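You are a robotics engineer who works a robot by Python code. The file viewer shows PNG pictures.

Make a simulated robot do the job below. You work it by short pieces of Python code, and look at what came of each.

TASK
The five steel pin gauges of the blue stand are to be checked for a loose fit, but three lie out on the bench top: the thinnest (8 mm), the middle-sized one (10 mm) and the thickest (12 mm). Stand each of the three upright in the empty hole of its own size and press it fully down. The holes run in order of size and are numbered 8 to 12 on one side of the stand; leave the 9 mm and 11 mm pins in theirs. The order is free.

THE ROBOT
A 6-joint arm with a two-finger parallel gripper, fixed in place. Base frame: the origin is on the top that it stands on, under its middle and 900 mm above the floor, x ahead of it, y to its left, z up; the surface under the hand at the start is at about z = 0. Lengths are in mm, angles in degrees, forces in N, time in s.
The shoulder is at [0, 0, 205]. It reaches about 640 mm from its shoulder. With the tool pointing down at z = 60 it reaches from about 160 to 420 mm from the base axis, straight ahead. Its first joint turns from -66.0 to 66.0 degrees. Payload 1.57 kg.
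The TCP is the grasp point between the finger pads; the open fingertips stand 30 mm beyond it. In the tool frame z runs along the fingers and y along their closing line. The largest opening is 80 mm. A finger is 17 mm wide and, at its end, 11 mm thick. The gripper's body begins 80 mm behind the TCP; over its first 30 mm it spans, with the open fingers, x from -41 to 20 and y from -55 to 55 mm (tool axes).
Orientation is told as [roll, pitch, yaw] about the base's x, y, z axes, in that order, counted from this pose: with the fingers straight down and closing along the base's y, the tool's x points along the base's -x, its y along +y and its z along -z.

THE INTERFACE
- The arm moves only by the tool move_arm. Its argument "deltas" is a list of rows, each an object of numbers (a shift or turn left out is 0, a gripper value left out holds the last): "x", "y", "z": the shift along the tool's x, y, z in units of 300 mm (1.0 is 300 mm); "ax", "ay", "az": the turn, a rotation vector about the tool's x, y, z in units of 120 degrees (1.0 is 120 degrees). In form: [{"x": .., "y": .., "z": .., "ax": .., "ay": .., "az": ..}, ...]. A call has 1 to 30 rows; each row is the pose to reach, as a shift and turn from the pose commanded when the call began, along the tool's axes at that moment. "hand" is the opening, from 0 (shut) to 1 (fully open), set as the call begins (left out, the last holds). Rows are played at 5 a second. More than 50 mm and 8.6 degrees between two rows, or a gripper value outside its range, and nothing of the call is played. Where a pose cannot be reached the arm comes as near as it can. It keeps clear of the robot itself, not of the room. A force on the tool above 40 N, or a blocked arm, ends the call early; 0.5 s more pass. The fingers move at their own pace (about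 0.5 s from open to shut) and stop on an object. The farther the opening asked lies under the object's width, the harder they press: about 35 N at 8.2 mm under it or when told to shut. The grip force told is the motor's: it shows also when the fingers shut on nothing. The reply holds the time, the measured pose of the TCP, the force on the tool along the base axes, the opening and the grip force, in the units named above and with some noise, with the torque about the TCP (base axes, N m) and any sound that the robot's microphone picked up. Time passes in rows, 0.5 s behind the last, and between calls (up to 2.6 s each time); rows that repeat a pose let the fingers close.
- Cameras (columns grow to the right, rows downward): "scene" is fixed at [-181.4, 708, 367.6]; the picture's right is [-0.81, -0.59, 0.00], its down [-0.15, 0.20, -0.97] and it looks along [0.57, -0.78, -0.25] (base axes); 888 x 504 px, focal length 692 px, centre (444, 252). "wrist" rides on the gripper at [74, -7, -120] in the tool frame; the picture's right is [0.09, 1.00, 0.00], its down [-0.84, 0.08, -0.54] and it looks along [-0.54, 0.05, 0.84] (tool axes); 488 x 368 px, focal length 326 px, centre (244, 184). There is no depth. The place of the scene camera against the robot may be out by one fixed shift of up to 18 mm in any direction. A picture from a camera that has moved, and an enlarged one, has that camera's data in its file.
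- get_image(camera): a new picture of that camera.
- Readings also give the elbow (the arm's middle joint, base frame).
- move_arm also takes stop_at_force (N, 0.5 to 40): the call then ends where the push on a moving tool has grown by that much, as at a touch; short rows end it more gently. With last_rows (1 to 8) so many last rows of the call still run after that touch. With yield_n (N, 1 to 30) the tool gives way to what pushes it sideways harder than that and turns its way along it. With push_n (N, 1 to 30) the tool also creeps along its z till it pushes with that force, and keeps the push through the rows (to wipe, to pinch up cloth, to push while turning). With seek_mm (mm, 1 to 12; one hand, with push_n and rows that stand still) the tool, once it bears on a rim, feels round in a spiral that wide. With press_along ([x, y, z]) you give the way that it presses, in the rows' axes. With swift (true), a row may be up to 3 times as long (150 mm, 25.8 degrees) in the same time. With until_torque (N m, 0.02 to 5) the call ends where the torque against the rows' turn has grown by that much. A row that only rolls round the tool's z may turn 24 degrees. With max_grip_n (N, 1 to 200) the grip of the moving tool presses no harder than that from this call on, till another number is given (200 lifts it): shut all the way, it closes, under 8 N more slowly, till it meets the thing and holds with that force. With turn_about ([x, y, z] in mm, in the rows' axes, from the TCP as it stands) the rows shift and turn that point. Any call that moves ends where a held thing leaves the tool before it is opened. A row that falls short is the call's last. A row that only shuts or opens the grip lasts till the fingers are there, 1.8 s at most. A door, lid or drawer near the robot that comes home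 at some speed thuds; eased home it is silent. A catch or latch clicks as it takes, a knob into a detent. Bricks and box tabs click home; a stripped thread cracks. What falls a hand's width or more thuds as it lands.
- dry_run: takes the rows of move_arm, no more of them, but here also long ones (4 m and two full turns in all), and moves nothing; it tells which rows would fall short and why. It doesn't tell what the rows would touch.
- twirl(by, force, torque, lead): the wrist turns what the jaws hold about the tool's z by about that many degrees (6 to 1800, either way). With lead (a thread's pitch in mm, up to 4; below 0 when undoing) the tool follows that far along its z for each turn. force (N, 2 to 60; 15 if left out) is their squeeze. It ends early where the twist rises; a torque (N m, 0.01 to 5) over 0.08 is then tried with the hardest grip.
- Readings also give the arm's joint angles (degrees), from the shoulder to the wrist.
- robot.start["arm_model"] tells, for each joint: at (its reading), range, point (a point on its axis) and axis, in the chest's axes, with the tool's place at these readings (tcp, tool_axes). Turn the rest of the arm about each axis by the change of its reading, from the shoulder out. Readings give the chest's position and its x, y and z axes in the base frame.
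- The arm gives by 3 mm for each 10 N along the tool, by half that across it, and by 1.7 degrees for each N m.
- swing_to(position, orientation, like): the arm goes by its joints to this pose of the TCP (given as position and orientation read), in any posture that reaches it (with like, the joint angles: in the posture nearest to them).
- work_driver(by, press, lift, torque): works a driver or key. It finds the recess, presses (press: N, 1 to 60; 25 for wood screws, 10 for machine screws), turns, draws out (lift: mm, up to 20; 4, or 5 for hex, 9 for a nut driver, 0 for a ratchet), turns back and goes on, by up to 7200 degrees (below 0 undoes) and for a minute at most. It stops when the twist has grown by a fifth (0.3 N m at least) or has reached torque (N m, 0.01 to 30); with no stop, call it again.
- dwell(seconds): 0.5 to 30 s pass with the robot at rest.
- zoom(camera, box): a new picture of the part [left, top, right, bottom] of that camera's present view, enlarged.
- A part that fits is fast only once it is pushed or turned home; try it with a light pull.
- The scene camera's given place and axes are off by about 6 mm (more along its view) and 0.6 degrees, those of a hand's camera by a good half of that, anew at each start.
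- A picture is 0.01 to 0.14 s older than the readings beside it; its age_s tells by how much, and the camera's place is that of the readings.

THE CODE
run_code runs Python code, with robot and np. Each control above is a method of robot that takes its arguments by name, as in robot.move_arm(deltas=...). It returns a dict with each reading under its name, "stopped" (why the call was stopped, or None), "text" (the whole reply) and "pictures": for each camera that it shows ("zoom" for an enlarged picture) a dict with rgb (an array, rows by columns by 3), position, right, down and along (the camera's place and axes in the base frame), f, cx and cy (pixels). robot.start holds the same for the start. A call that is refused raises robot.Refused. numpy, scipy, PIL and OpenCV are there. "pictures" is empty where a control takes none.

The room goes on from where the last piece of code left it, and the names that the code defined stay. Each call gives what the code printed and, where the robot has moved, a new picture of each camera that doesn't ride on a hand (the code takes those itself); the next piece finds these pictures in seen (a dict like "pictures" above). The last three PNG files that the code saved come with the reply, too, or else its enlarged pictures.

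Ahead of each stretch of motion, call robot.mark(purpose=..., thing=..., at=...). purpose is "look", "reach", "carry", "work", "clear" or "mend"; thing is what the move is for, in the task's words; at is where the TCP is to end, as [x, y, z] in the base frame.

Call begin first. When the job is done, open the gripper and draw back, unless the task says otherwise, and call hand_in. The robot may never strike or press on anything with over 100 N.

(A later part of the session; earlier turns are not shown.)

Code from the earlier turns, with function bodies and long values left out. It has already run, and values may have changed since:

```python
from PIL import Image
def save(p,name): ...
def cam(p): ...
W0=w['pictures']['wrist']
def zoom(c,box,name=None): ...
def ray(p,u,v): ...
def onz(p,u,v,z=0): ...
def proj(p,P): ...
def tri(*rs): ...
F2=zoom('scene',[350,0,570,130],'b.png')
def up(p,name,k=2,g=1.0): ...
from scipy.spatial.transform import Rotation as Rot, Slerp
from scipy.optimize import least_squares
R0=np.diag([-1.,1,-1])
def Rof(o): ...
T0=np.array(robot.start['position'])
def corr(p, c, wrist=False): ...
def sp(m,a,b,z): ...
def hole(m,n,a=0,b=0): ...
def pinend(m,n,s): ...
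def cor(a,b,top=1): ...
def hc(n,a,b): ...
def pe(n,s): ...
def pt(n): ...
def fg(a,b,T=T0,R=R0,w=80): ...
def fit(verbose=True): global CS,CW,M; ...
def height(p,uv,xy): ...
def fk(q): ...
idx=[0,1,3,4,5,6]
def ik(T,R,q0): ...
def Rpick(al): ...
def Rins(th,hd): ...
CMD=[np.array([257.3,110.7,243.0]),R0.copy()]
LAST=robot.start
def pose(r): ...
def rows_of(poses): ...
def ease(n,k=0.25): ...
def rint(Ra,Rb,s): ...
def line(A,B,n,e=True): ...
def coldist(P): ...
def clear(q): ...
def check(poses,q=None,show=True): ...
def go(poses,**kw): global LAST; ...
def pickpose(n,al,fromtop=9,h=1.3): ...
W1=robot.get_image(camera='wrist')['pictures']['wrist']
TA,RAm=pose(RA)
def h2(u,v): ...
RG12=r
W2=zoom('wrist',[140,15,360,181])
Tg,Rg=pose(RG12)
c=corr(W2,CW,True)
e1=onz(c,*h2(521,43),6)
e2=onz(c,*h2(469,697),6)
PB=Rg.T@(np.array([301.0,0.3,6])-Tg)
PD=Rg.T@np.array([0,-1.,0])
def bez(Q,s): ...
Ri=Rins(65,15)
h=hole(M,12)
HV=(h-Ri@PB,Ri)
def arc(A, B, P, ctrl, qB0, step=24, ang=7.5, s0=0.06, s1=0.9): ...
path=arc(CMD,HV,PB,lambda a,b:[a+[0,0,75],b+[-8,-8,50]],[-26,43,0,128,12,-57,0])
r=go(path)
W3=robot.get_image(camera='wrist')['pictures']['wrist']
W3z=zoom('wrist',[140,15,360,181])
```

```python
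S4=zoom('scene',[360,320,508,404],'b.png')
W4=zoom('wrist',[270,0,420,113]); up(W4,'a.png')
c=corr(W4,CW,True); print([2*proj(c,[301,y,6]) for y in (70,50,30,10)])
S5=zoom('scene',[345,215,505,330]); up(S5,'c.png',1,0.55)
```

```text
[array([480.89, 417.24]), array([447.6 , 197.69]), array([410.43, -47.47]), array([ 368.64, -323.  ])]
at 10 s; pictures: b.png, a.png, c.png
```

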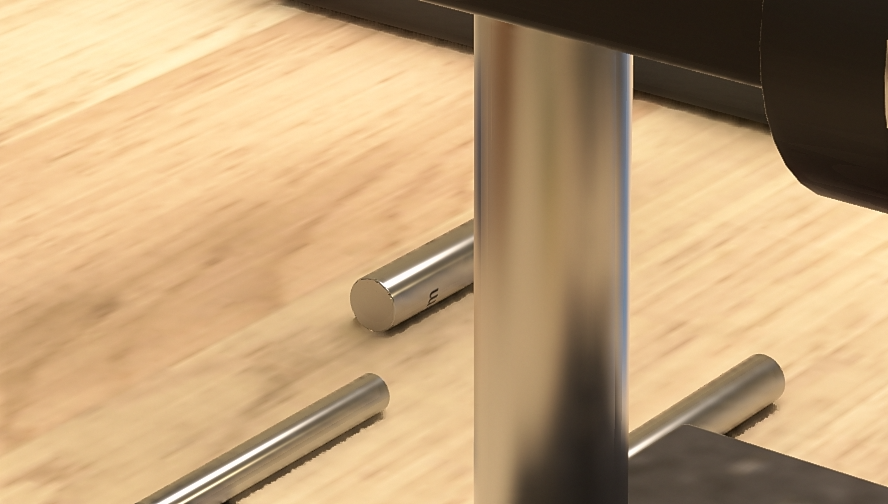

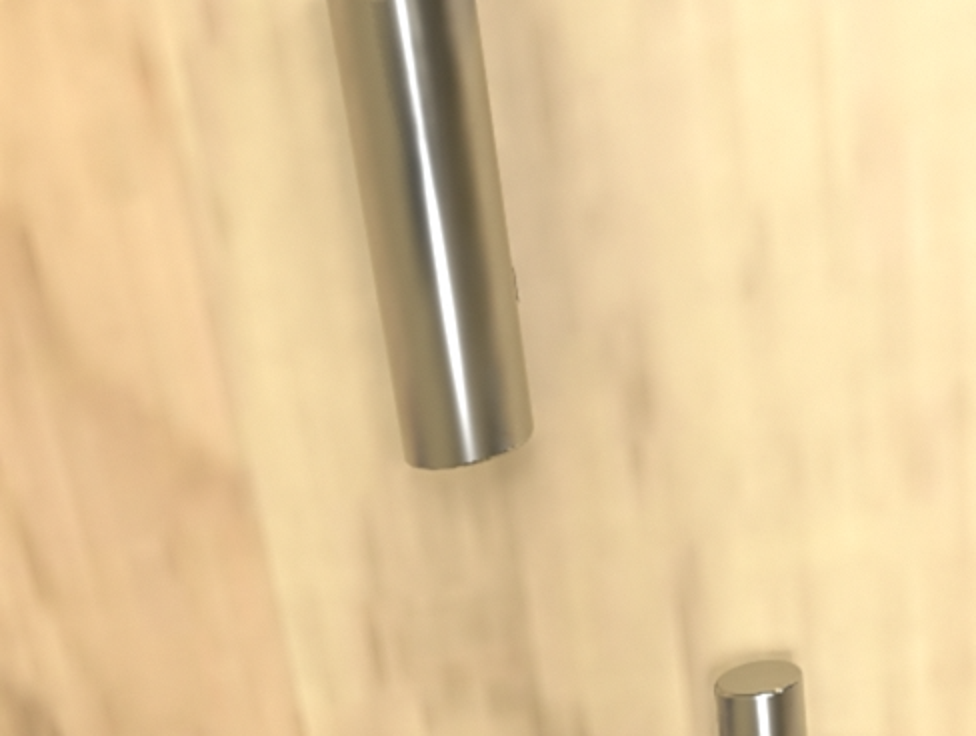

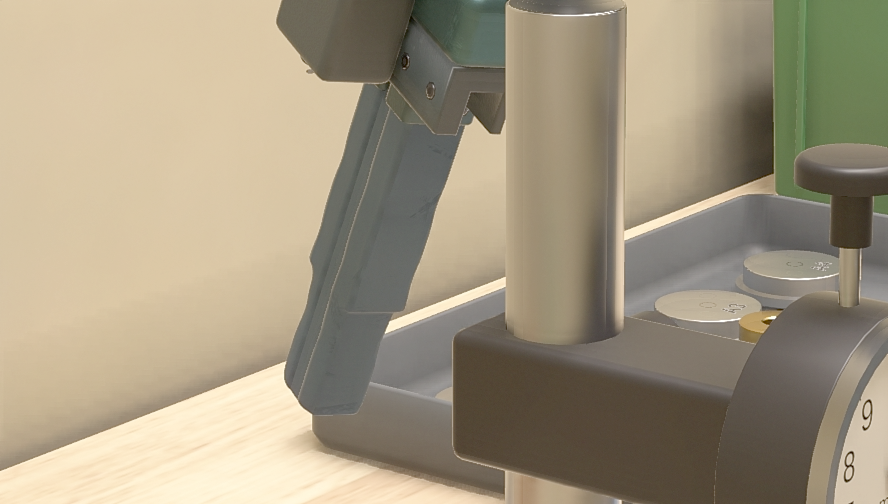

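```python
import cv2
c=corr(W4,CW,True)
e_top=onz(c,*h2(470,447),6); e_mid=onz(c,*h2(402,0),6); print(e_top,e_mid,np.degrees(np.arctan2(-(e_top-e_mid)[0],(e_top-e_mid)[1])), onz(corr(S4,CS),372,305,5))
S6=zoom('scene',[380,135,528,219]); T,R=pose(LAST)
Mc=R0.T@np.array([W0['right'],W0['down'],W0['along']]).T; pc=np.array([74,-7,-120.])
CAMBOX=np.array([pc+Mc@[a*12,b*12,d] for a in(-1,1) for b in(-1,1) for d in(0,-24)]); print(CAMBOX)
def dots(p,pts,name,k=1,g=0.6):
    im=(np.clip((np.asarray(p['rgb'])/255.)**g,0,1)*255).astype(np.uint8).copy()
    im=cv2.resize(im,None,fx=k,fy=k,interpolation=cv2.INTER_CUBIC)
    for P in pts: cv2.circle(im,tuple(int(round(v)) for v in k*proj(p,P)),2,(255,0,0),-1)
    Image.fromarray(im).save(name)
dots(corr(S6,CS),[T+R@p for p in CAMBOX],'a.png'); dots(corr(F2,CS),[T0+R0@p for p in CAMBOX],'b.png')
```

```text
[302.4   72.58   6.  ] [302.27  33.34   6.  ] -0.17762208462501317 [303.13  71.6    5.  ]
[[  82.93  -19.88 -113.49]
 [  95.88  -21.1  -133.66]
 [  62.84  -18.02 -126.49]
 [  75.79  -19.24 -146.66]
 [  85.16    4.02 -113.51]
 [  98.1     2.8  -133.68]
 [  65.07    5.88 -126.51]
 [  78.01    4.66 -146.69]]
at 10 s; pictures: a.png, b.png
```

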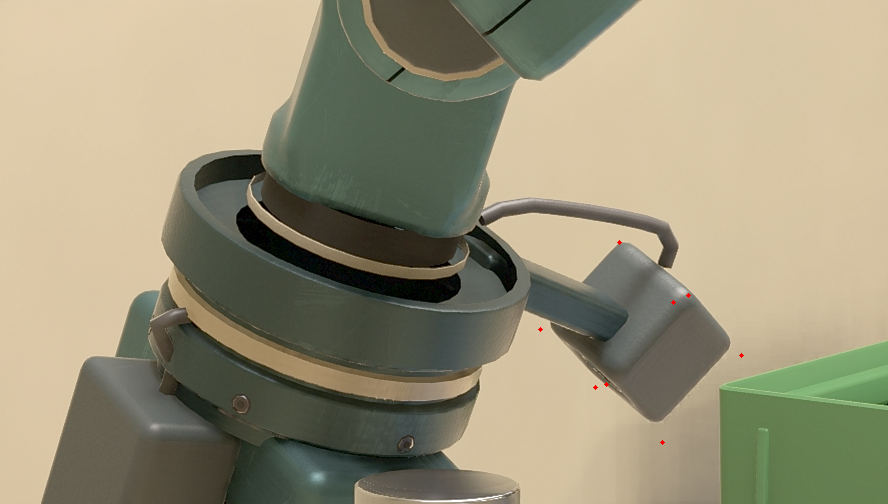

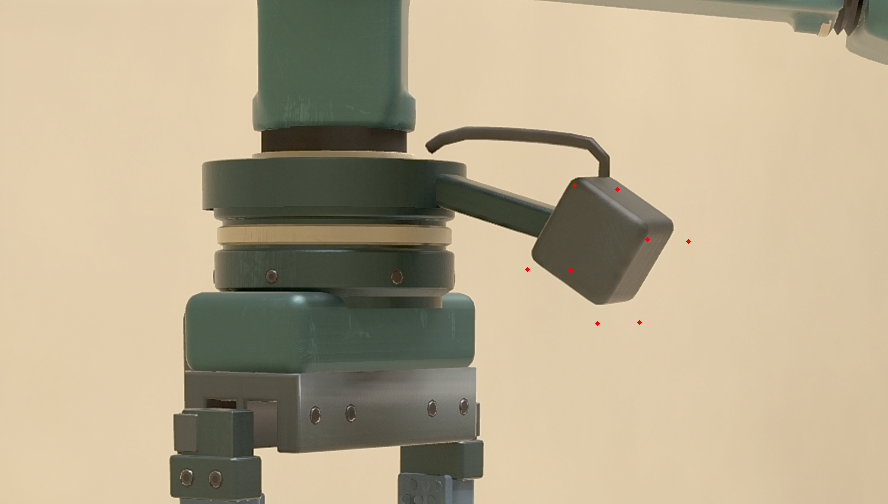

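```python
def pickpose(x,ytop,yaw,al,fromtop,h):
    Rz=Rot.from_euler('z',yaw,degrees=True).as_matrix(); R=Rz@Rpick(al)
    c=np.array([x,ytop,h])+Rz@[0,-fromtop,0]
    return c-R@[-8.5,0,30],R
G=pickpose(302.4,72.4,0,22,25,-0.6); HOV=(G[0]+[0,1,12],G[1]); print(G[0])
robot.mark(purpose='mend',thing='12 mm pin gauge',at=G[0].round(1).tolist())
TIP=np.array([0,0,30.])
path=arc(CMD,HOV,TIP,lambda a,b:[b+[0,3,35]],[-33,44,0,92,-22,58,-42],s0=0,s1=0.95)
print([(t+r@TIP).round(0) for t,r in path])
r=go(path,hand=0.35)
r=go(line(CMD,G,4),stop_at_force=4)
W2=zoom('wrist',[140,45,360,211]); up(W2,'a.png')
S2=zoom('scene',[360,320,508,404],'b.png')
```

```text
[302.4   50.76  30.4 ]
[array([333.,  67.,  77.]), array([322.,  58.,  65.]), array([316.,  53.,  55.]), array([311.,  49.,  47.]), array([307.,  45.,  38.]), array([303.,  42.,  26.]), array([302.,  41.,  15.])]
clock: 11.6
position: [303.1, 50.9, 42.8]
orientation: [-0.1, 22.1, 89.9]
contact_force: [-0.3, 0.1, -0.6]
moment: [0.0, -0.01, 0.0]
grip_width: 28.0
grip_force: 0.1
joint angles: [-30.0, 42.1, 0.0, 96.2, -23.4, 55.4, -44.2]
elbow: [146.6, 86.0, 358.6]
joints allow a turn about the tool's z of: [210.0, -120.0]
chest position: [0.1, -0.3, 205.8]
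chest axes: [[1.0, 0.0, 0.0], [0.0, 1.0, 0.0], [0.0, 0.0, 1.0]]
stopped None err [ 0.7  -0.86  0.4 ] [-0.1  -0.09 -0.06]
clock: 13.3
position: [302.8, 52.2, 31.1]
orientation: [-0.2, 22.0, 89.9]
contact_force: [0.6, 0.0, 1.4]
moment: [0.03, -0.03, 0.02]
grip_width: 28.0
grip_force: 0.0
joint angles: [-30.2, 43.5, 0.0, 97.0, -24.0, 53.3, -43.0]
elbow: [151.8, 86.1, 353.3]
joints allow a turn about the tool's z of: [210.0, -130.0]
chest position: [0.1, -0.3, 205.8]
chest axes: [[1.0, 0.0, 0.0], [0.0, 1.0, 0.0], [0.0, 0.0, 1.0]]
stopped in row 4: the force on the tool changed by as much as was asked; the commanded pose now lies on the row's line, as far along as the tool got
stopped stopped in row 4: the force on the tool changed by as much as was asked; the commanded pose now lies on the row's line, as far along as the tool got err [0.4  1.44 0.7 ] [-0.   -0.19 -0.03]
at 13 s; pictures: scene, a.png, b.png
```

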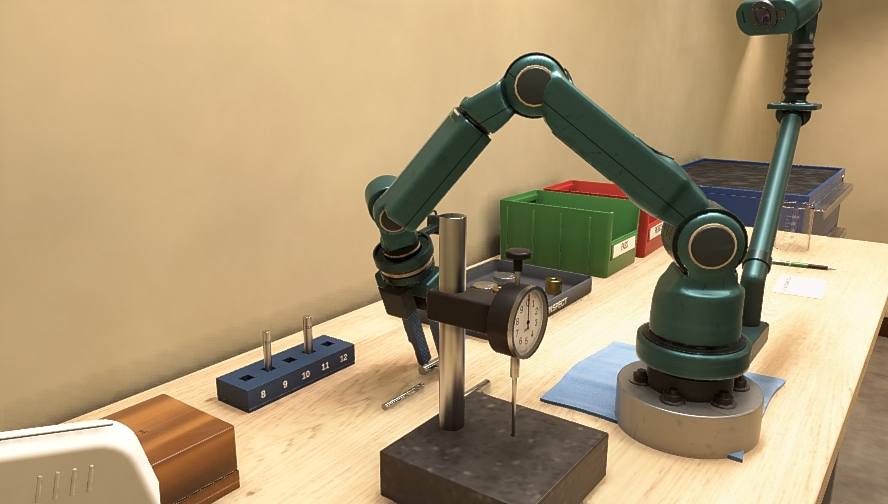

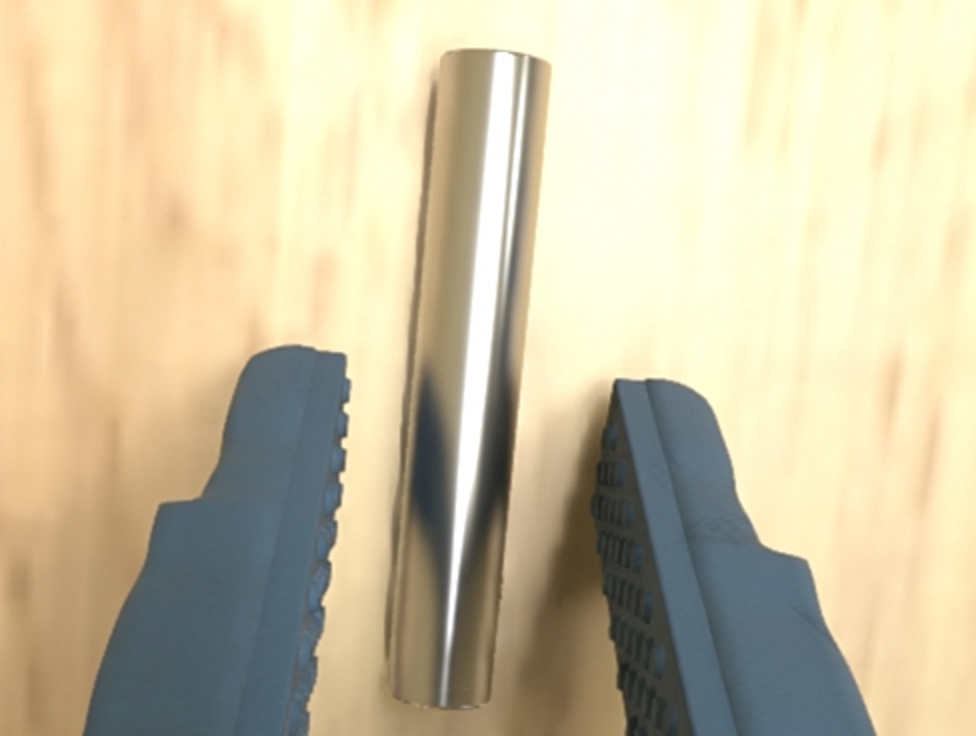

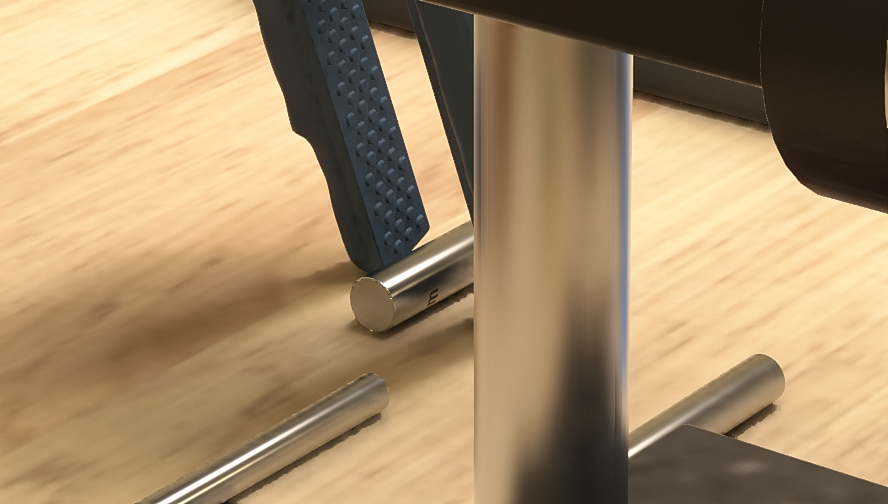

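```python
CMD[0]=np.array([302.4,50.8,31.1]); CMD[1]=G[1].copy()
def go(poses,**kw):
    global LAST
    r=robot.move_arm(deltas=rows_of(poses),**kw); LAST=r; t,R=pose(r)
    if r['stopped'] and "row's line" in r['stopped']:
        a,b=CMD[0],poses[-1][0]; s=((t-a)@(b-a))/((b-a)@(b-a)); CMD[0],CMD[1]=a+(b-a)*s,rint(CMD[1],poses[-1][1],s)
    elif r['stopped']: CMD[0],CMD[1]=t,R
    else: CMD[0],CMD[1]=poses[-1][0].copy(),poses[-1][1].copy()
    print(' | '.join(l for l in r['text'].split('\n') if not l.startswith(('chest','elbow','joints allow'))))
    print('err',t-poses[-1][0],np.degrees(Rot.from_matrix(R@poses[-1][1].T).as_rotvec()))
    return r
RG12=go([tuple(CMD)],hand=0,max_grip_n=18)
Wa=zoom('wrist',[140,45,360,211]); Sa=zoom('scene',[360,320,508,404])
r=go(line(CMD,(CMD[0]+[0,0,10],CMD[1]),3,False))
Wb=zoom('wrist',[140,45,360,211]); Sb=zoom('scene',[360,320,508,404])
Image.fromarray(np.hstack([Wa['rgb'][:,120:370],Wb['rgb'][:,120:370]]).astype(np.uint8)).resize((1000,736),Image.BICUBIC).save('a.png')
Image.fromarray(np.hstack([Sa['rgb'][100:400,250:500],Sb['rgb'][100:400,250:500]]).astype(np.uint8)).resize((1000,600),Image.BICUBIC).save('b.png')
```

```text
clock: 14.6 | position: [302.9, 50.3, 32.8] | orientation: [-0.2, 22.0, 89.9] | contact_force: [-0.4, 0.0, -0.2] | mean force: [0.06, 0.09, 0.21] | moment: [0.02, 0.0, 0.0] | grip_width: 11.4 | grip_force: 16.1 | joint angles: [-30.0, 43.6, 0.0, 97.0, -24.0, 53.3, -43.1]
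err [ 0.5 -0.5  1.7] [-0.   -0.19 -0.03]
clock: 15.7 | position: [303.2, 51.2, 40.6] | orientation: [-0.2, 22.0, 89.9] | contact_force: [-0.3, 0.7, -0.7] | moment: [-0.03, -0.03, 0.01] | grip_width: 11.3 | grip_force: 16.1 | joint angles: [-30.0, 42.0, 0.0, 96.6, -23.4, 55.1, -44.1]
err [ 0.8  0.4 -0.5] [-0.   -0.19 -0.03]
at 16 s; pictures: scene, a.png, b.png
```

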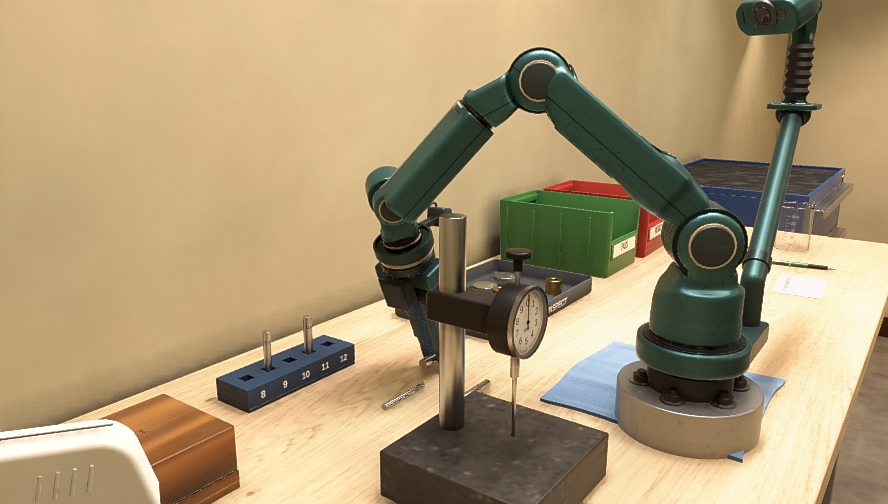

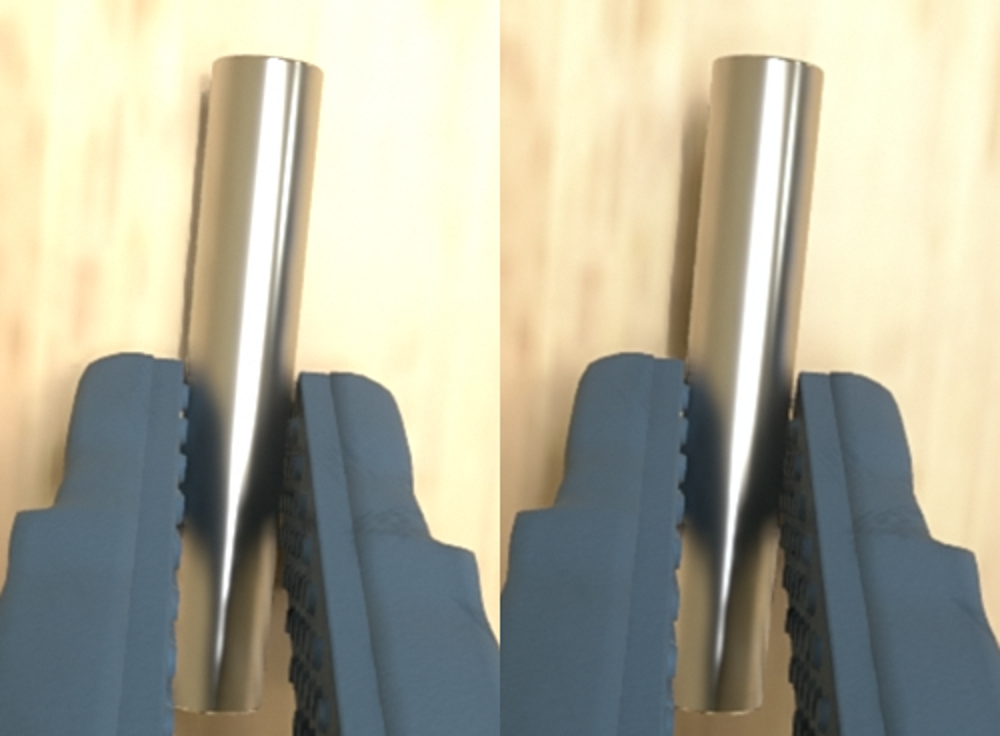

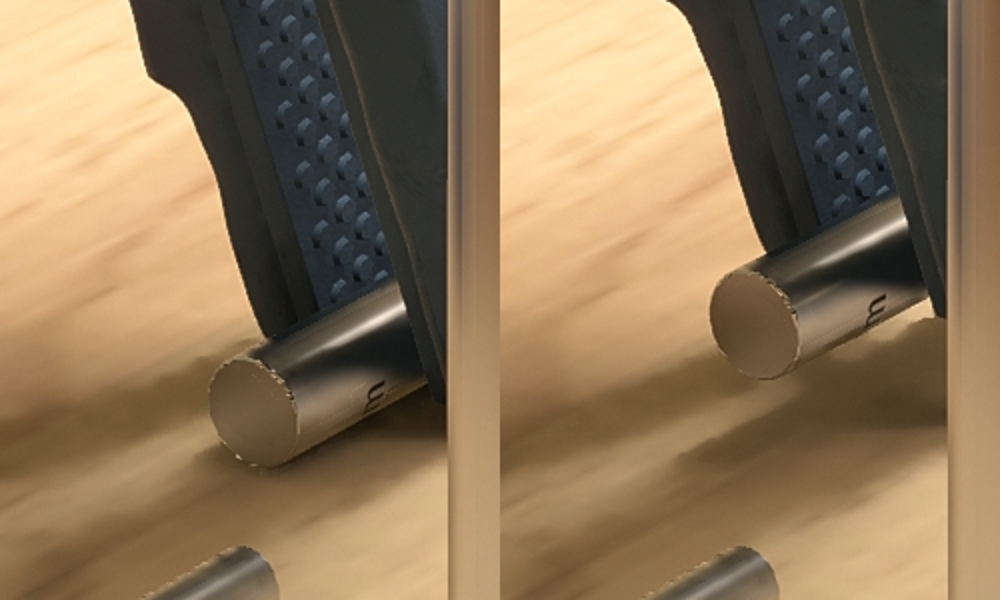

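```python
def toolcam(p):
    q=dict(p); q['position']=PC.copy(); q['right'],q['down'],q['along']=Mc.T; return corr(q,CW,True)
PC=R0.T@(W0['position']-T0); print(PC, RAm.T@(W1['position']-TA))
def inhand(p,uvb,uvt,al,eng):
    c=toolcam(p); a=np.radians(al); nrm=np.array([np.sin(a),0,-np.cos(a)]); d0=nrm@[-8.5,0,30]+eng; out=[]
    for uv in (uvb,uvt):
        o,d=ray(c,*uv); out.append(o+d*(d0-nrm@o)/(nrm@d))
    print('ends',out,'len',np.linalg.norm(out[0]-out[1])); return out
eb,et=inhand(Wb,(120+268/2,63/2),(120+218/2,706/2),22,5.3)
PB=eb.copy(); PB[1]=0
Ri=Rins(68,15); h=hole(M,12); h[2]=28+7; HV=(h-Ri@PB,Ri); print(HV[0],'cam low when seated',min((HV[0]+Ri@p)[2] for p in CAMBOX)-30)
path=arc(CMD,HV,PB,lambda a,b:[a+[0,0,50],b+[-8,-8,45]],[-26,43,0,128,12,-57,0],step=16,ang=6.5); print(len(path)); check(path,show=False)
for t,r in path: print('pin bottom',(t+r@PB).round(0),'top',(t+r@et).round(0),'cam',(t+r@[95,-7,-130]).round(0))
```

```text
[  73.4   -5.5 -119.5] [  72.49   -6.66 -120.54]
ends [array([37.74,  0.47, 42.96]), array([-27.85,   1.5 ,  16.47])] len 70.74298953185381
[398.01 109.66  86.08] cam low when seated 15.207624684957459
23
every row is in reach
pin bottom [303.  -0.  19.] top [301.  71.  20.] cam [308.  11. 201.]
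pin bottom [304.   1.  26.] top [303.  72.  27.] cam [307.  10. 208.]
pin bottom [308.   5.  33.] top [308.  75.  37.] cam [302.   5. 215.]
pin bottom [312.   9.  39.] top [314.  79.  48.] cam [294.  -3. 220.]
pin bottom [316.  13.  43.] top [321.  82.  58.] cam [286. -11. 221.]
pin bottom [320.  17.  46.] top [328.  84.  66.] cam [278. -18. 220.]
pin bottom [325.  21.  49.] top [335.  86.  75.] cam [269. -24. 217.]
pin bottom [329.  26.  51.] top [341.  88.  83.] cam [261. -29. 212.]
pin bottom [334.  30.  54.] top [348.  89.  90.] cam [253. -31. 205.]
pin bottom [339.  35.  56.] top [354.  90.  97.] cam [246. -33. 197.]
pin bottom [344.  40.  57.] top [359.  90. 104.] cam [239. -32. 188.]
pin bottom [349.  45.  59.] top [365.  91. 110.] cam [233. -30. 178.]
pin bottom [354.  50.  60.] top [371.  91. 115.] cam [228. -26. 167.]
pin bottom [360.  56.  61.] top [376.  91. 120.] cam [225. -21. 156.]
pin bottom [367.  62.  62.] top [381.  91. 124.] cam [222. -13. 144.]
pin bottom [374.  69.  62.] top [386.  92. 127.] cam [221.  -3. 130.]
pin bottom [381.  76.  62.] top [392.  94. 129.] cam [221.   8. 116.]
pin bottom [390.  85.  61.] top [398.  96. 130.] cam [224.  22. 101.]
pin bottom [401.  95.  58.] top [405. 101. 128.] cam [230.  38.  82.]
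pin bottom [412. 106.  52.] top [412. 108. 123.] cam [238.  53.  64.]
pin bottom [419. 112.  45.] top [418. 114. 116.] cam [245.  59.  55.]
pin bottom [422. 115.  39.] top [421. 117. 110.] cam [248.  62.  50.]
pin bottom [423. 116.  35.] top [422. 118. 106.] cam [249.  62.  47.]
at 16 s; pictures: scene
```

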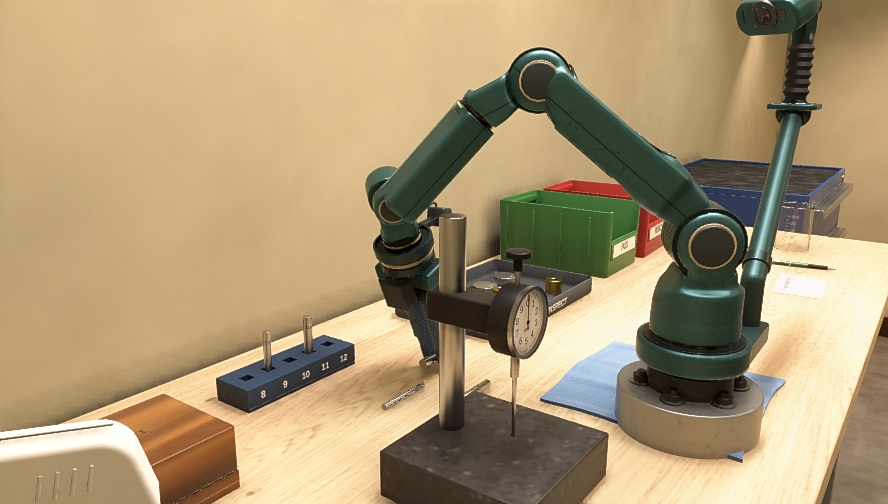

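```python
robot.mark(purpose='carry',thing='12 mm pin gauge',at=(HV[0]-[0,0,30]).round(1).tolist())
r=go(path); RH=r
W3=robot.get_image(camera='wrist')['pictures']['wrist']; up(W3,'a.png')
W3z=zoom('wrist',[140,45,360,211]); up(W3z,'b.png')
S3=zoom('scene',[250,270,420,366],'c.png')
```

```text
clock: 20.8 | position: [400.2, 111.2, 87.0] | orientation: [-0.5, -68.0, 15.4] | contact_force: [0.0, -0.4, -0.8] | moment: [0.01, 0.04, 0.0] | grip_width: 11.3 | grip_force: 15.8 | joint angles: [-26.8, 42.8, 0.0, 129.4, 12.9, -60.4, -2.1]
err [2.19 1.54 0.92] [-0.18 -0.05 -0.06]
at 21 s; pictures: scene, a.png, b.png, c.png
```

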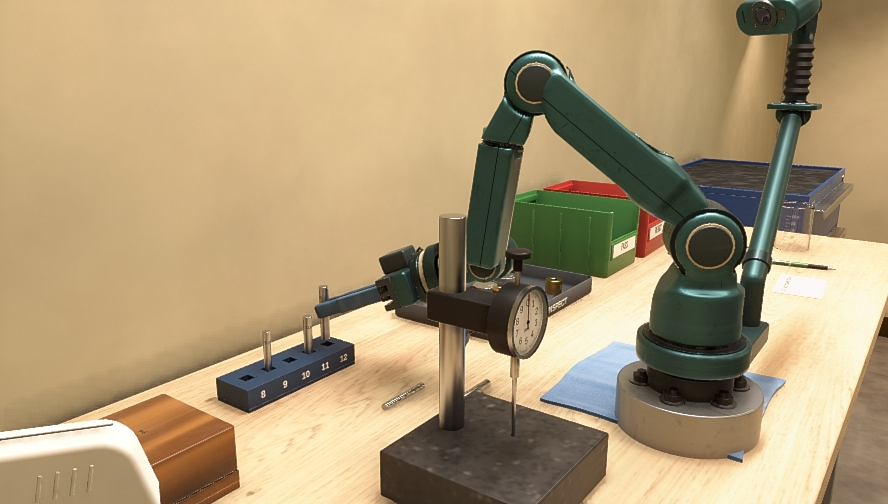

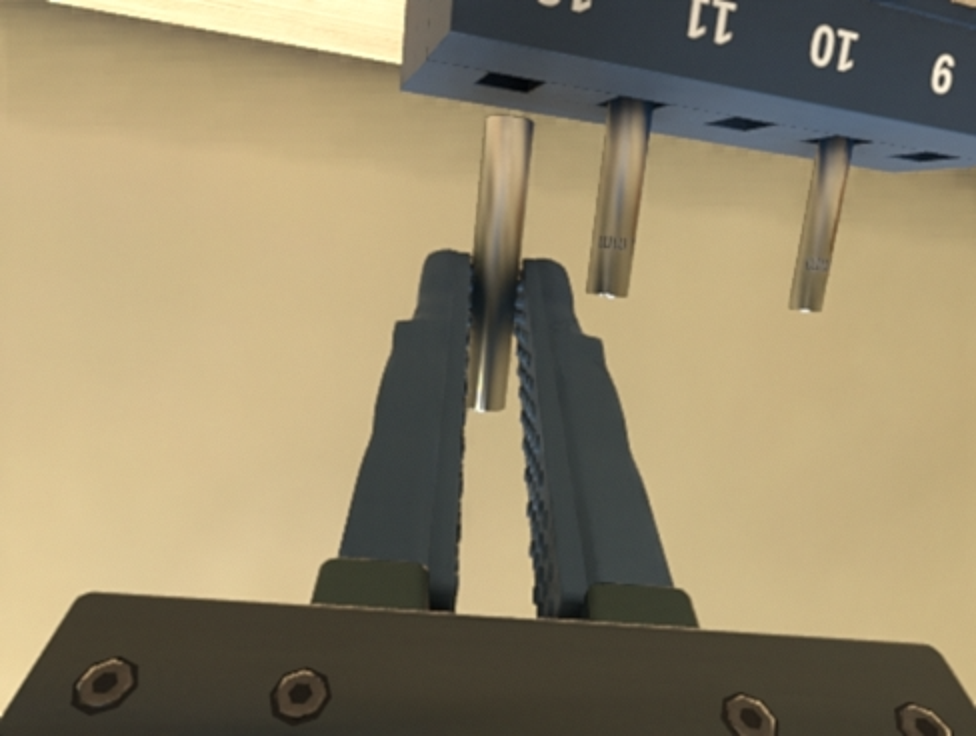

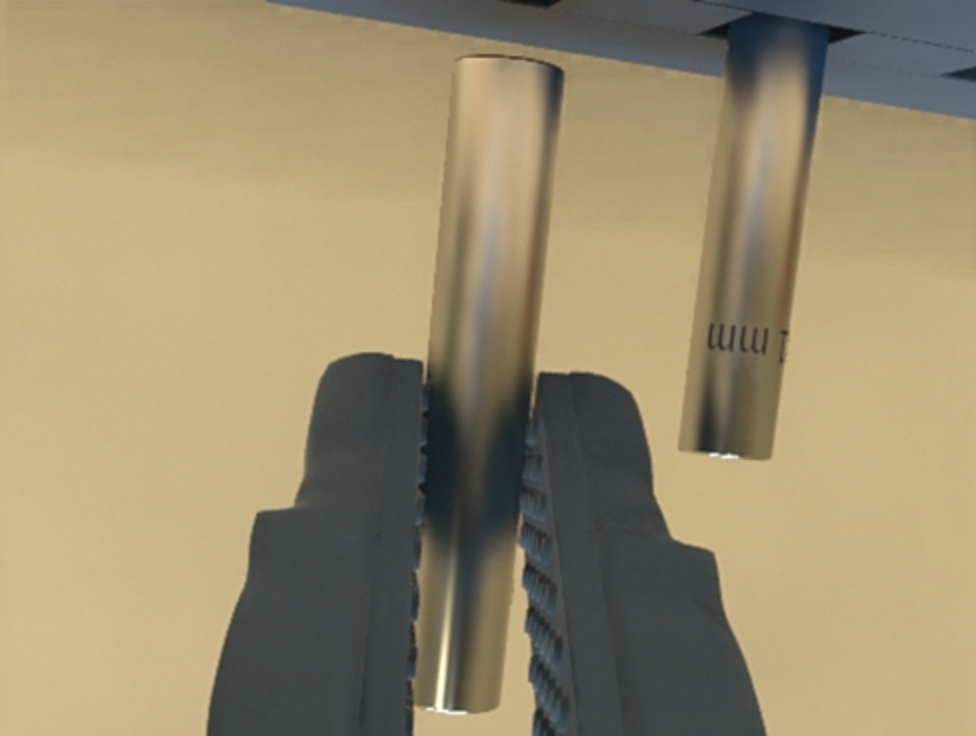

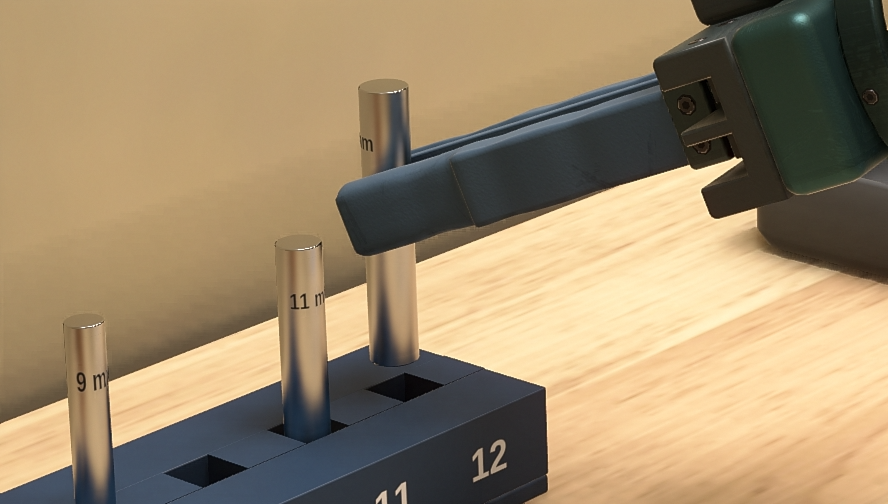

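```python
W5=zoom('wrist',[214,20,296,82]); up(W5,'a.png',2,0.6)
S5=zoom('scene',[255,275,403,359]); 
def crop(p,box,name,k=3,g=0.7):
    im=(np.clip((np.asarray(p['rgb'])/255.)**g,0,1)*255).astype(np.uint8)
    Image.fromarray(im).crop(box).resize(((box[2]-box[0])*k,(box[3]-box[1])*k),Image.BICUBIC).save(name)
crop(S5,(260,40,560,460),'b.png',2)
```

```text
at 21 s; pictures: a.png, b.png
```

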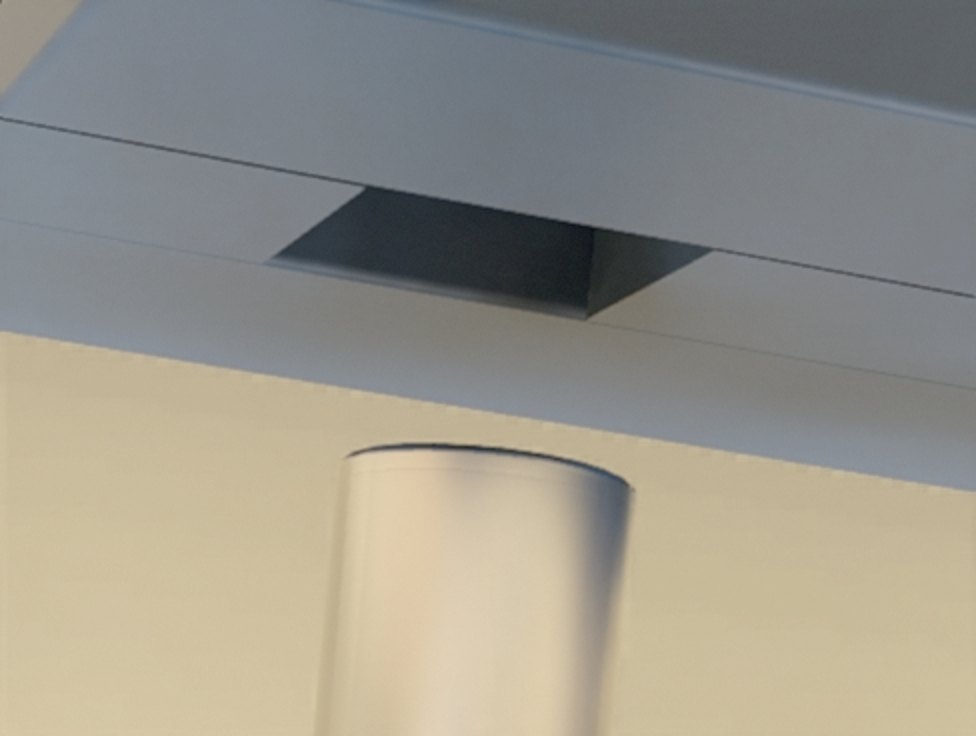

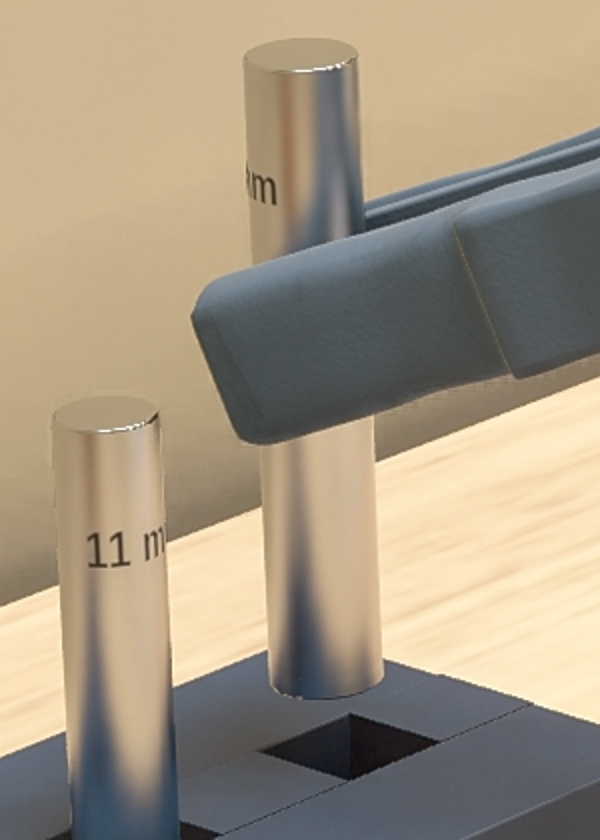

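```python
def s2(u,v): return (260+u/2,40+v/2)
def diag(a,b,c,d):
    H=lambda p: np.r_[p,1.]; x=np.cross(np.cross(H(a),H(c)),np.cross(H(b),H(d))); return x[:2]/x[2]
cw=corr(W5,CW,True); cs=corr(S5,CS); cz=corr(W3z,CW,True)
Hh=tri(ray(cw,*h2(*diag((367,186),(715,249),(586,320),(268,262)))),ray(cs,*s2(*diag((259,751),(350,713),(440,742),(350,780)))))
Pb=tri(ray(cw,*h2(489,474)),ray(cs,*s2(327,679))); Pt=tri(ray(cz,*h2(457,706)),ray(cs,*s2(300.5,54)))
P11=tri(ray(cz,*h2(725,453)),ray(cs,*s2(106,414)))
print(Hh,Pb,Pt,P11,sep='\n'); print('offset',Pb[0]-Hh[0],'axis',Pt[0]-Pb[0],'p11-h',P11[0]-Hh[0],hole(M,12))
```

```text
(array([422.2 , 116.99,  27.27]), [np.float64(0.0823800161770247), np.float64(0.08238001617690567)])
(array([423.6 , 118.6 ,  35.09]), [np.float64(0.01139793848912376), np.float64(0.011397938489109617)])
(array([422.71, 119.33, 105.75]), [np.float64(0.17010201779320383), np.float64(0.17010201779325157)])
(array([422.24, 149.24,  74.37]), [np.float64(0.07126476805265228), np.float64(0.07126476805262316)])
offset [1.4  1.61 7.82] axis [-0.89  0.74 70.66] p11-h [ 0.04 32.25 47.1 ] [422.83 116.31  26.83]
at 21 s; pictures: none, as the robot has not moved
```

```python
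def adjust(shift,axis=None):
    T,R=CMD; p=T+R@PB
    if axis is not None:
        a=np.array(axis)/np.linalg.norm(axis); R=Rot.from_rotvec(np.cross(a,[0,0,1])).as_matrix()@R
    return (p+np.array(shift)-R@PB,R)
B=adjust([-1.4,-1.6,-5.5],Pt[0]-Pb[0])
r=go(line(CMD,B,2,False))
W5=zoom('wrist',[214,20,296,82]); up(W5,'a.png',2,0.6)
S5=zoom('scene',[255,275,403,359]); crop(S5,(260,40,560,460),'b.png',2)
```

```text
clock: 21.7 | position: [396.7, 109.1, 80.7] | orientation: [1.6, -67.7, 13.2] | contact_force: [0.7, 0.0, -0.3] | moment: [-0.02, 0.03, 0.01] | grip_width: 11.3 | grip_force: 16.1 | joint angles: [-26.1, 43.8, 0.0, 130.0, 11.5, -61.6, -0.6]
err [-0.55  1.58 -0.12] [-0.09 -0.28 -0.32]
at 22 s; pictures: scene, a.png, b.png
```

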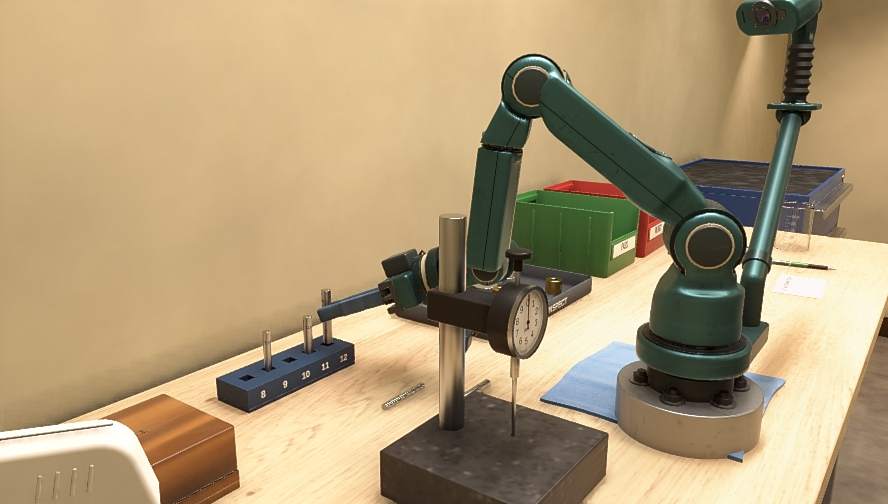

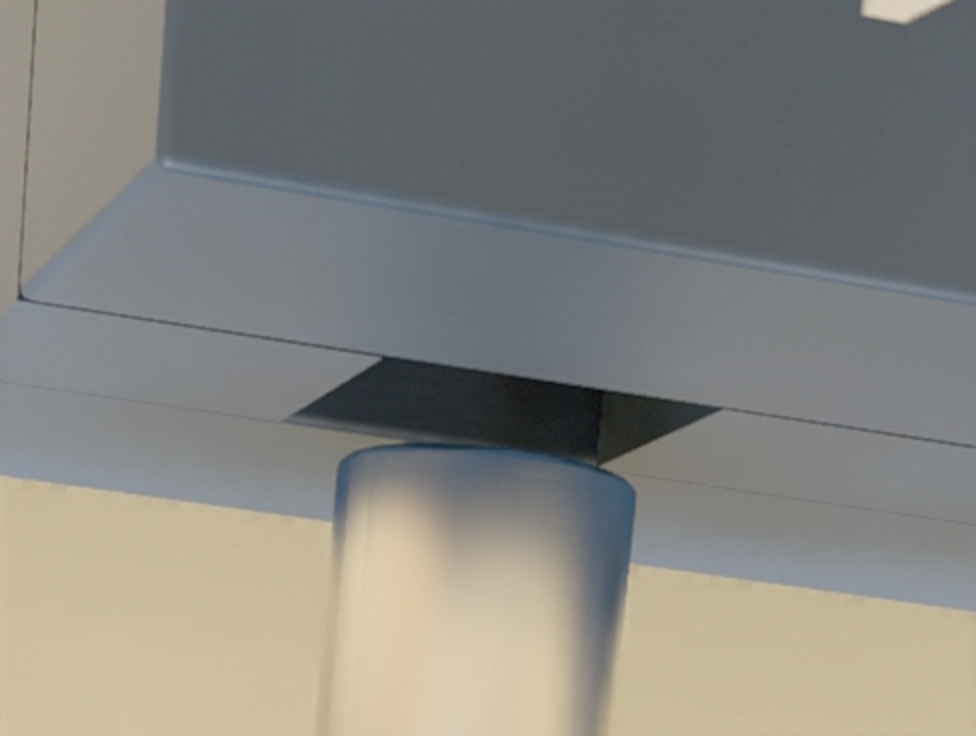

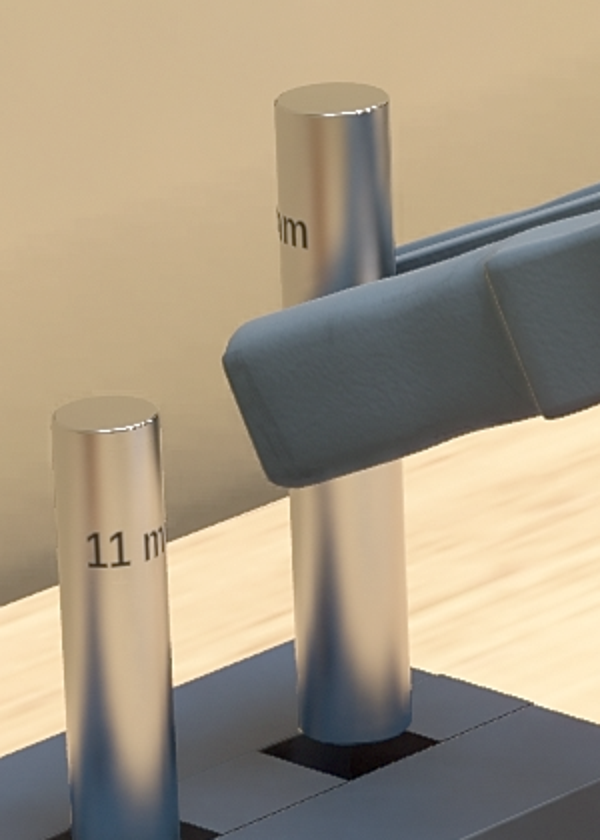

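```python
cw=corr(W5,CW,True); cs=corr(S5,CS)
Hh=tri(ray(cw,*h2(*diag((384,357),(724,409),(597,466),(282,421)))),ray(cs,*s2(*diag((259,751),(350,713),(440,742),(350,780)))))
Pb=tri(ray(cw,*h2(487,474)),ray(cs,*s2(355,725))); print(Hh,Pb,'offset',Pb[0]-Hh[0])
```

```text
(array([422.41, 116.79,  27.04]), [np.float64(0.026970511773573104), np.float64(0.026970511773595975)]) (array([421.93, 116.38,  29.45]), [np.float64(0.056360605014332744), np.float64(0.05636060501433827)]) offset [-0.47 -0.41  2.42]
at 22 s; pictures: none, as the robot has not moved
```

```python
A=adjust([0.35,0.3,-2]); B=adjust([0.35,0.3,-29])
robot.mark(purpose='work',thing='12 mm pin gauge',at=(B[0]+[0,0,3.5]).round(1).tolist())
r=go([A]+line(A,B,8,False),stop_at_force=6)
W5=robot.get_image(camera='wrist')['pictures']['wrist']; up(W5,'a.png',2,0.7)
S5=zoom('scene',[255,275,403,359]); crop(S5,(260,40,560,460),'b.png',2)
```

```text
clock: 24.2 | position: [397.7, 108.2, 55.4] | orientation: [1.7, -67.7, 13.4] | contact_force: [-0.1, 0.3, 1.2] | moment: [0.02, 0.0, 0.03] | grip_width: 11.3 | grip_force: 16.9 | joint angles: [-25.9, 51.1, 0.0, 127.6, 10.9, -66.5, 0.4] | stopped in row 9: the force on the tool changed by as much as was asked; the commanded pose now lies on the row's line, as far along as the tool got
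err [0.1  0.38 3.58] [-0.05 -0.27 -0.03]
at 24 s; pictures: scene, a.png, b.png
```

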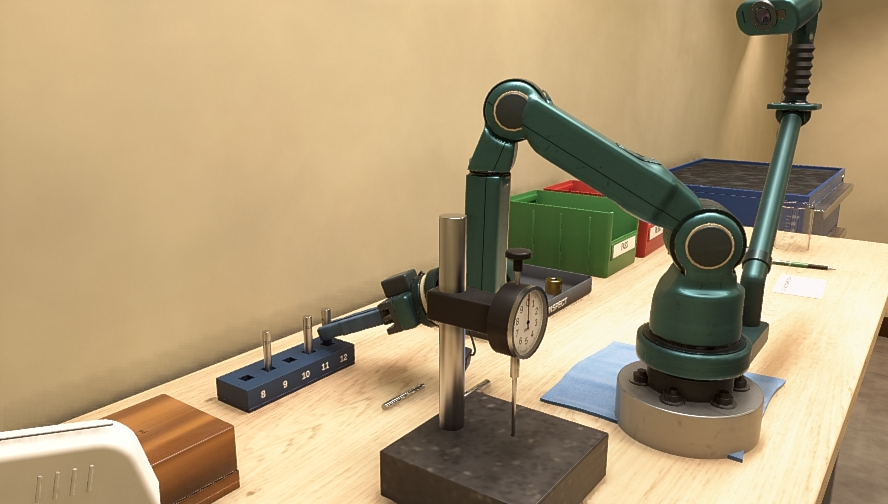

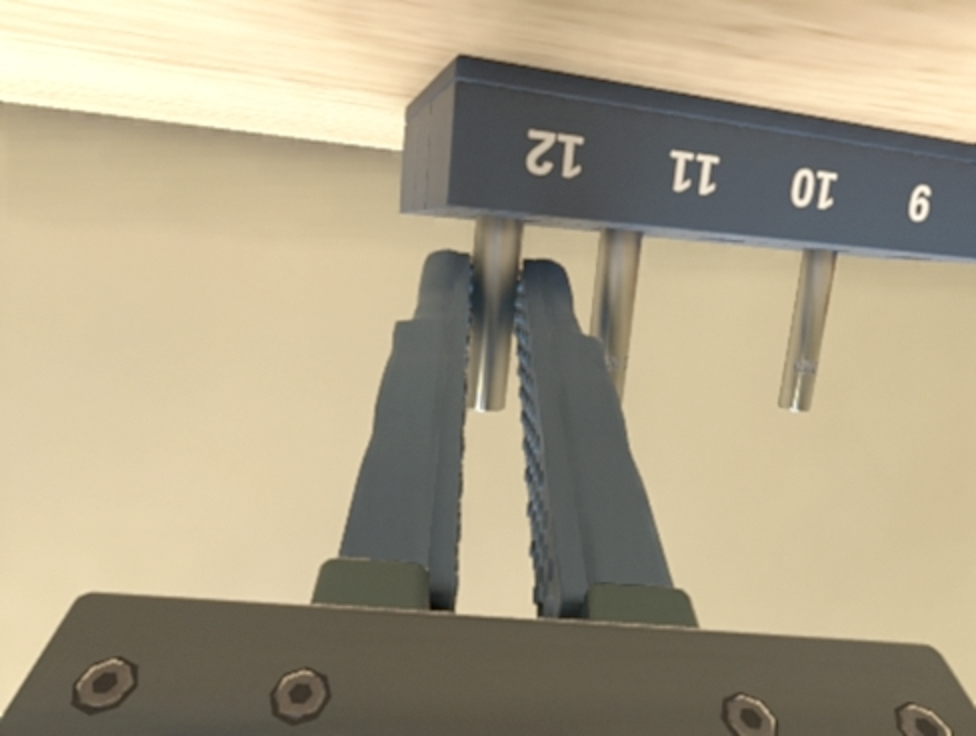

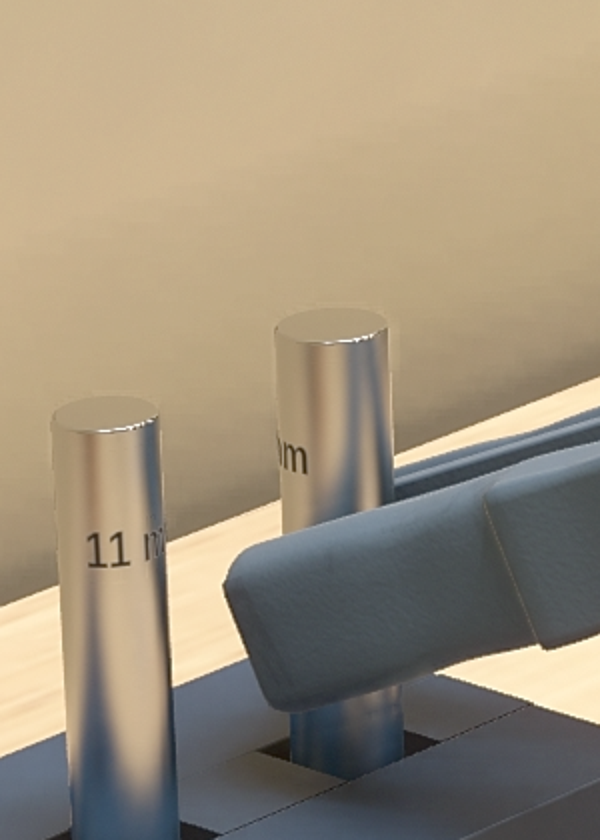

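```python
cs=corr(S5,CS); print('top 12',height(cs,s2(331,325),hole(M,12)),'top 11',height(cs,s2(106,414),hole(M,11)))
for n in (8,10):
    for al in (15,18,22,25):
        G=pickpose(M['x%d'%n],M['y%d'%n]+35,0,al,28,0); q,e=ik(*G,[-45,45,0,90,-17,60,-30]); d,fe=clear(q)
        print(n,al,q[idx].round(0),'col',d.round(0),'forearm end',fe.round(0),'wrist',fk(q)[2][5].round(0))
S7=zoom('scene',[400,60,640,330]); q=np.array(LAST['joint angles']); t,R,pts=fk(q); fe=clear(q)[1]
ax=(fe-pts[4])/np.linalg.norm(fe-pts[4]); lat=(fe-pts[5]); lat-=ax*(lat@ax); print(np.linalg.norm(lat),np.linalg.norm(fe-pts[4])); lat/=np.linalg.norm(lat); nn=np.cross(ax,lat)
dots(corr(S7,CS),[p+a*15*lat+b*20*nn for p in (pts[4],(pts[4]+fe)/2,fe) for a in(-1,1) for b in (-1,1)]+[fe,pts[4],pts[3]],'a.png',k=2)
S8=zoom('scene',[420,290,568,374]); dots(corr(S8,CS),[t+R@p for p in CAMBOX],'b.png')
```

```text
top 12 [422.97 116.45  74.7 ] top 11 [423.02 148.55  73.93]
8 15 [-42.  46.  88. -13.  57. -40.] col [134.  60. 114. 164.] forearm end [249. 223. 231.] wrist [280. 198. 238.]
8 18 [-43.  48.  85. -15.  61. -38.] col [125.  55. 113. 158.] forearm end [248. 234. 227.] wrist [280. 210. 235.]
8 22 [-45.  51.  81. -17.  65. -36.] col [112.  48. 113. 151.] forearm end [247. 248. 221.] wrist [280. 226. 229.]
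8 25 [-46.  53.  77. -18.  69. -34.] col [101.  43. 113. 145.] forearm end [247. 259. 215.] wrist [280. 238. 225.]
10 15 [-42.  31. 120. -17.  41. -34.] col [183.  44.  82. 170.] forearm end [187. 169. 232.] wrist [220. 148. 238.]
10 18 [-44.  32. 118. -19.  44. -31.] col [176.  35.  73. 161.] forearm end [185. 180. 228.] wrist [220. 160. 235.]
10 22 [-46.  35. 115. -20.  48. -28.] col [167.  24.  64. 150.] forearm end [184. 194. 222.] wrist [220. 176. 229.]
10 25 [-48.  37. 112. -21.  52. -26.] col [159.  17.  58. 141.] forearm end [184. 204. 217.] wrist [220. 188. 225.]
40.46227974756118 131.43113754978356
at 24 s; pictures: a.png, b.png
```

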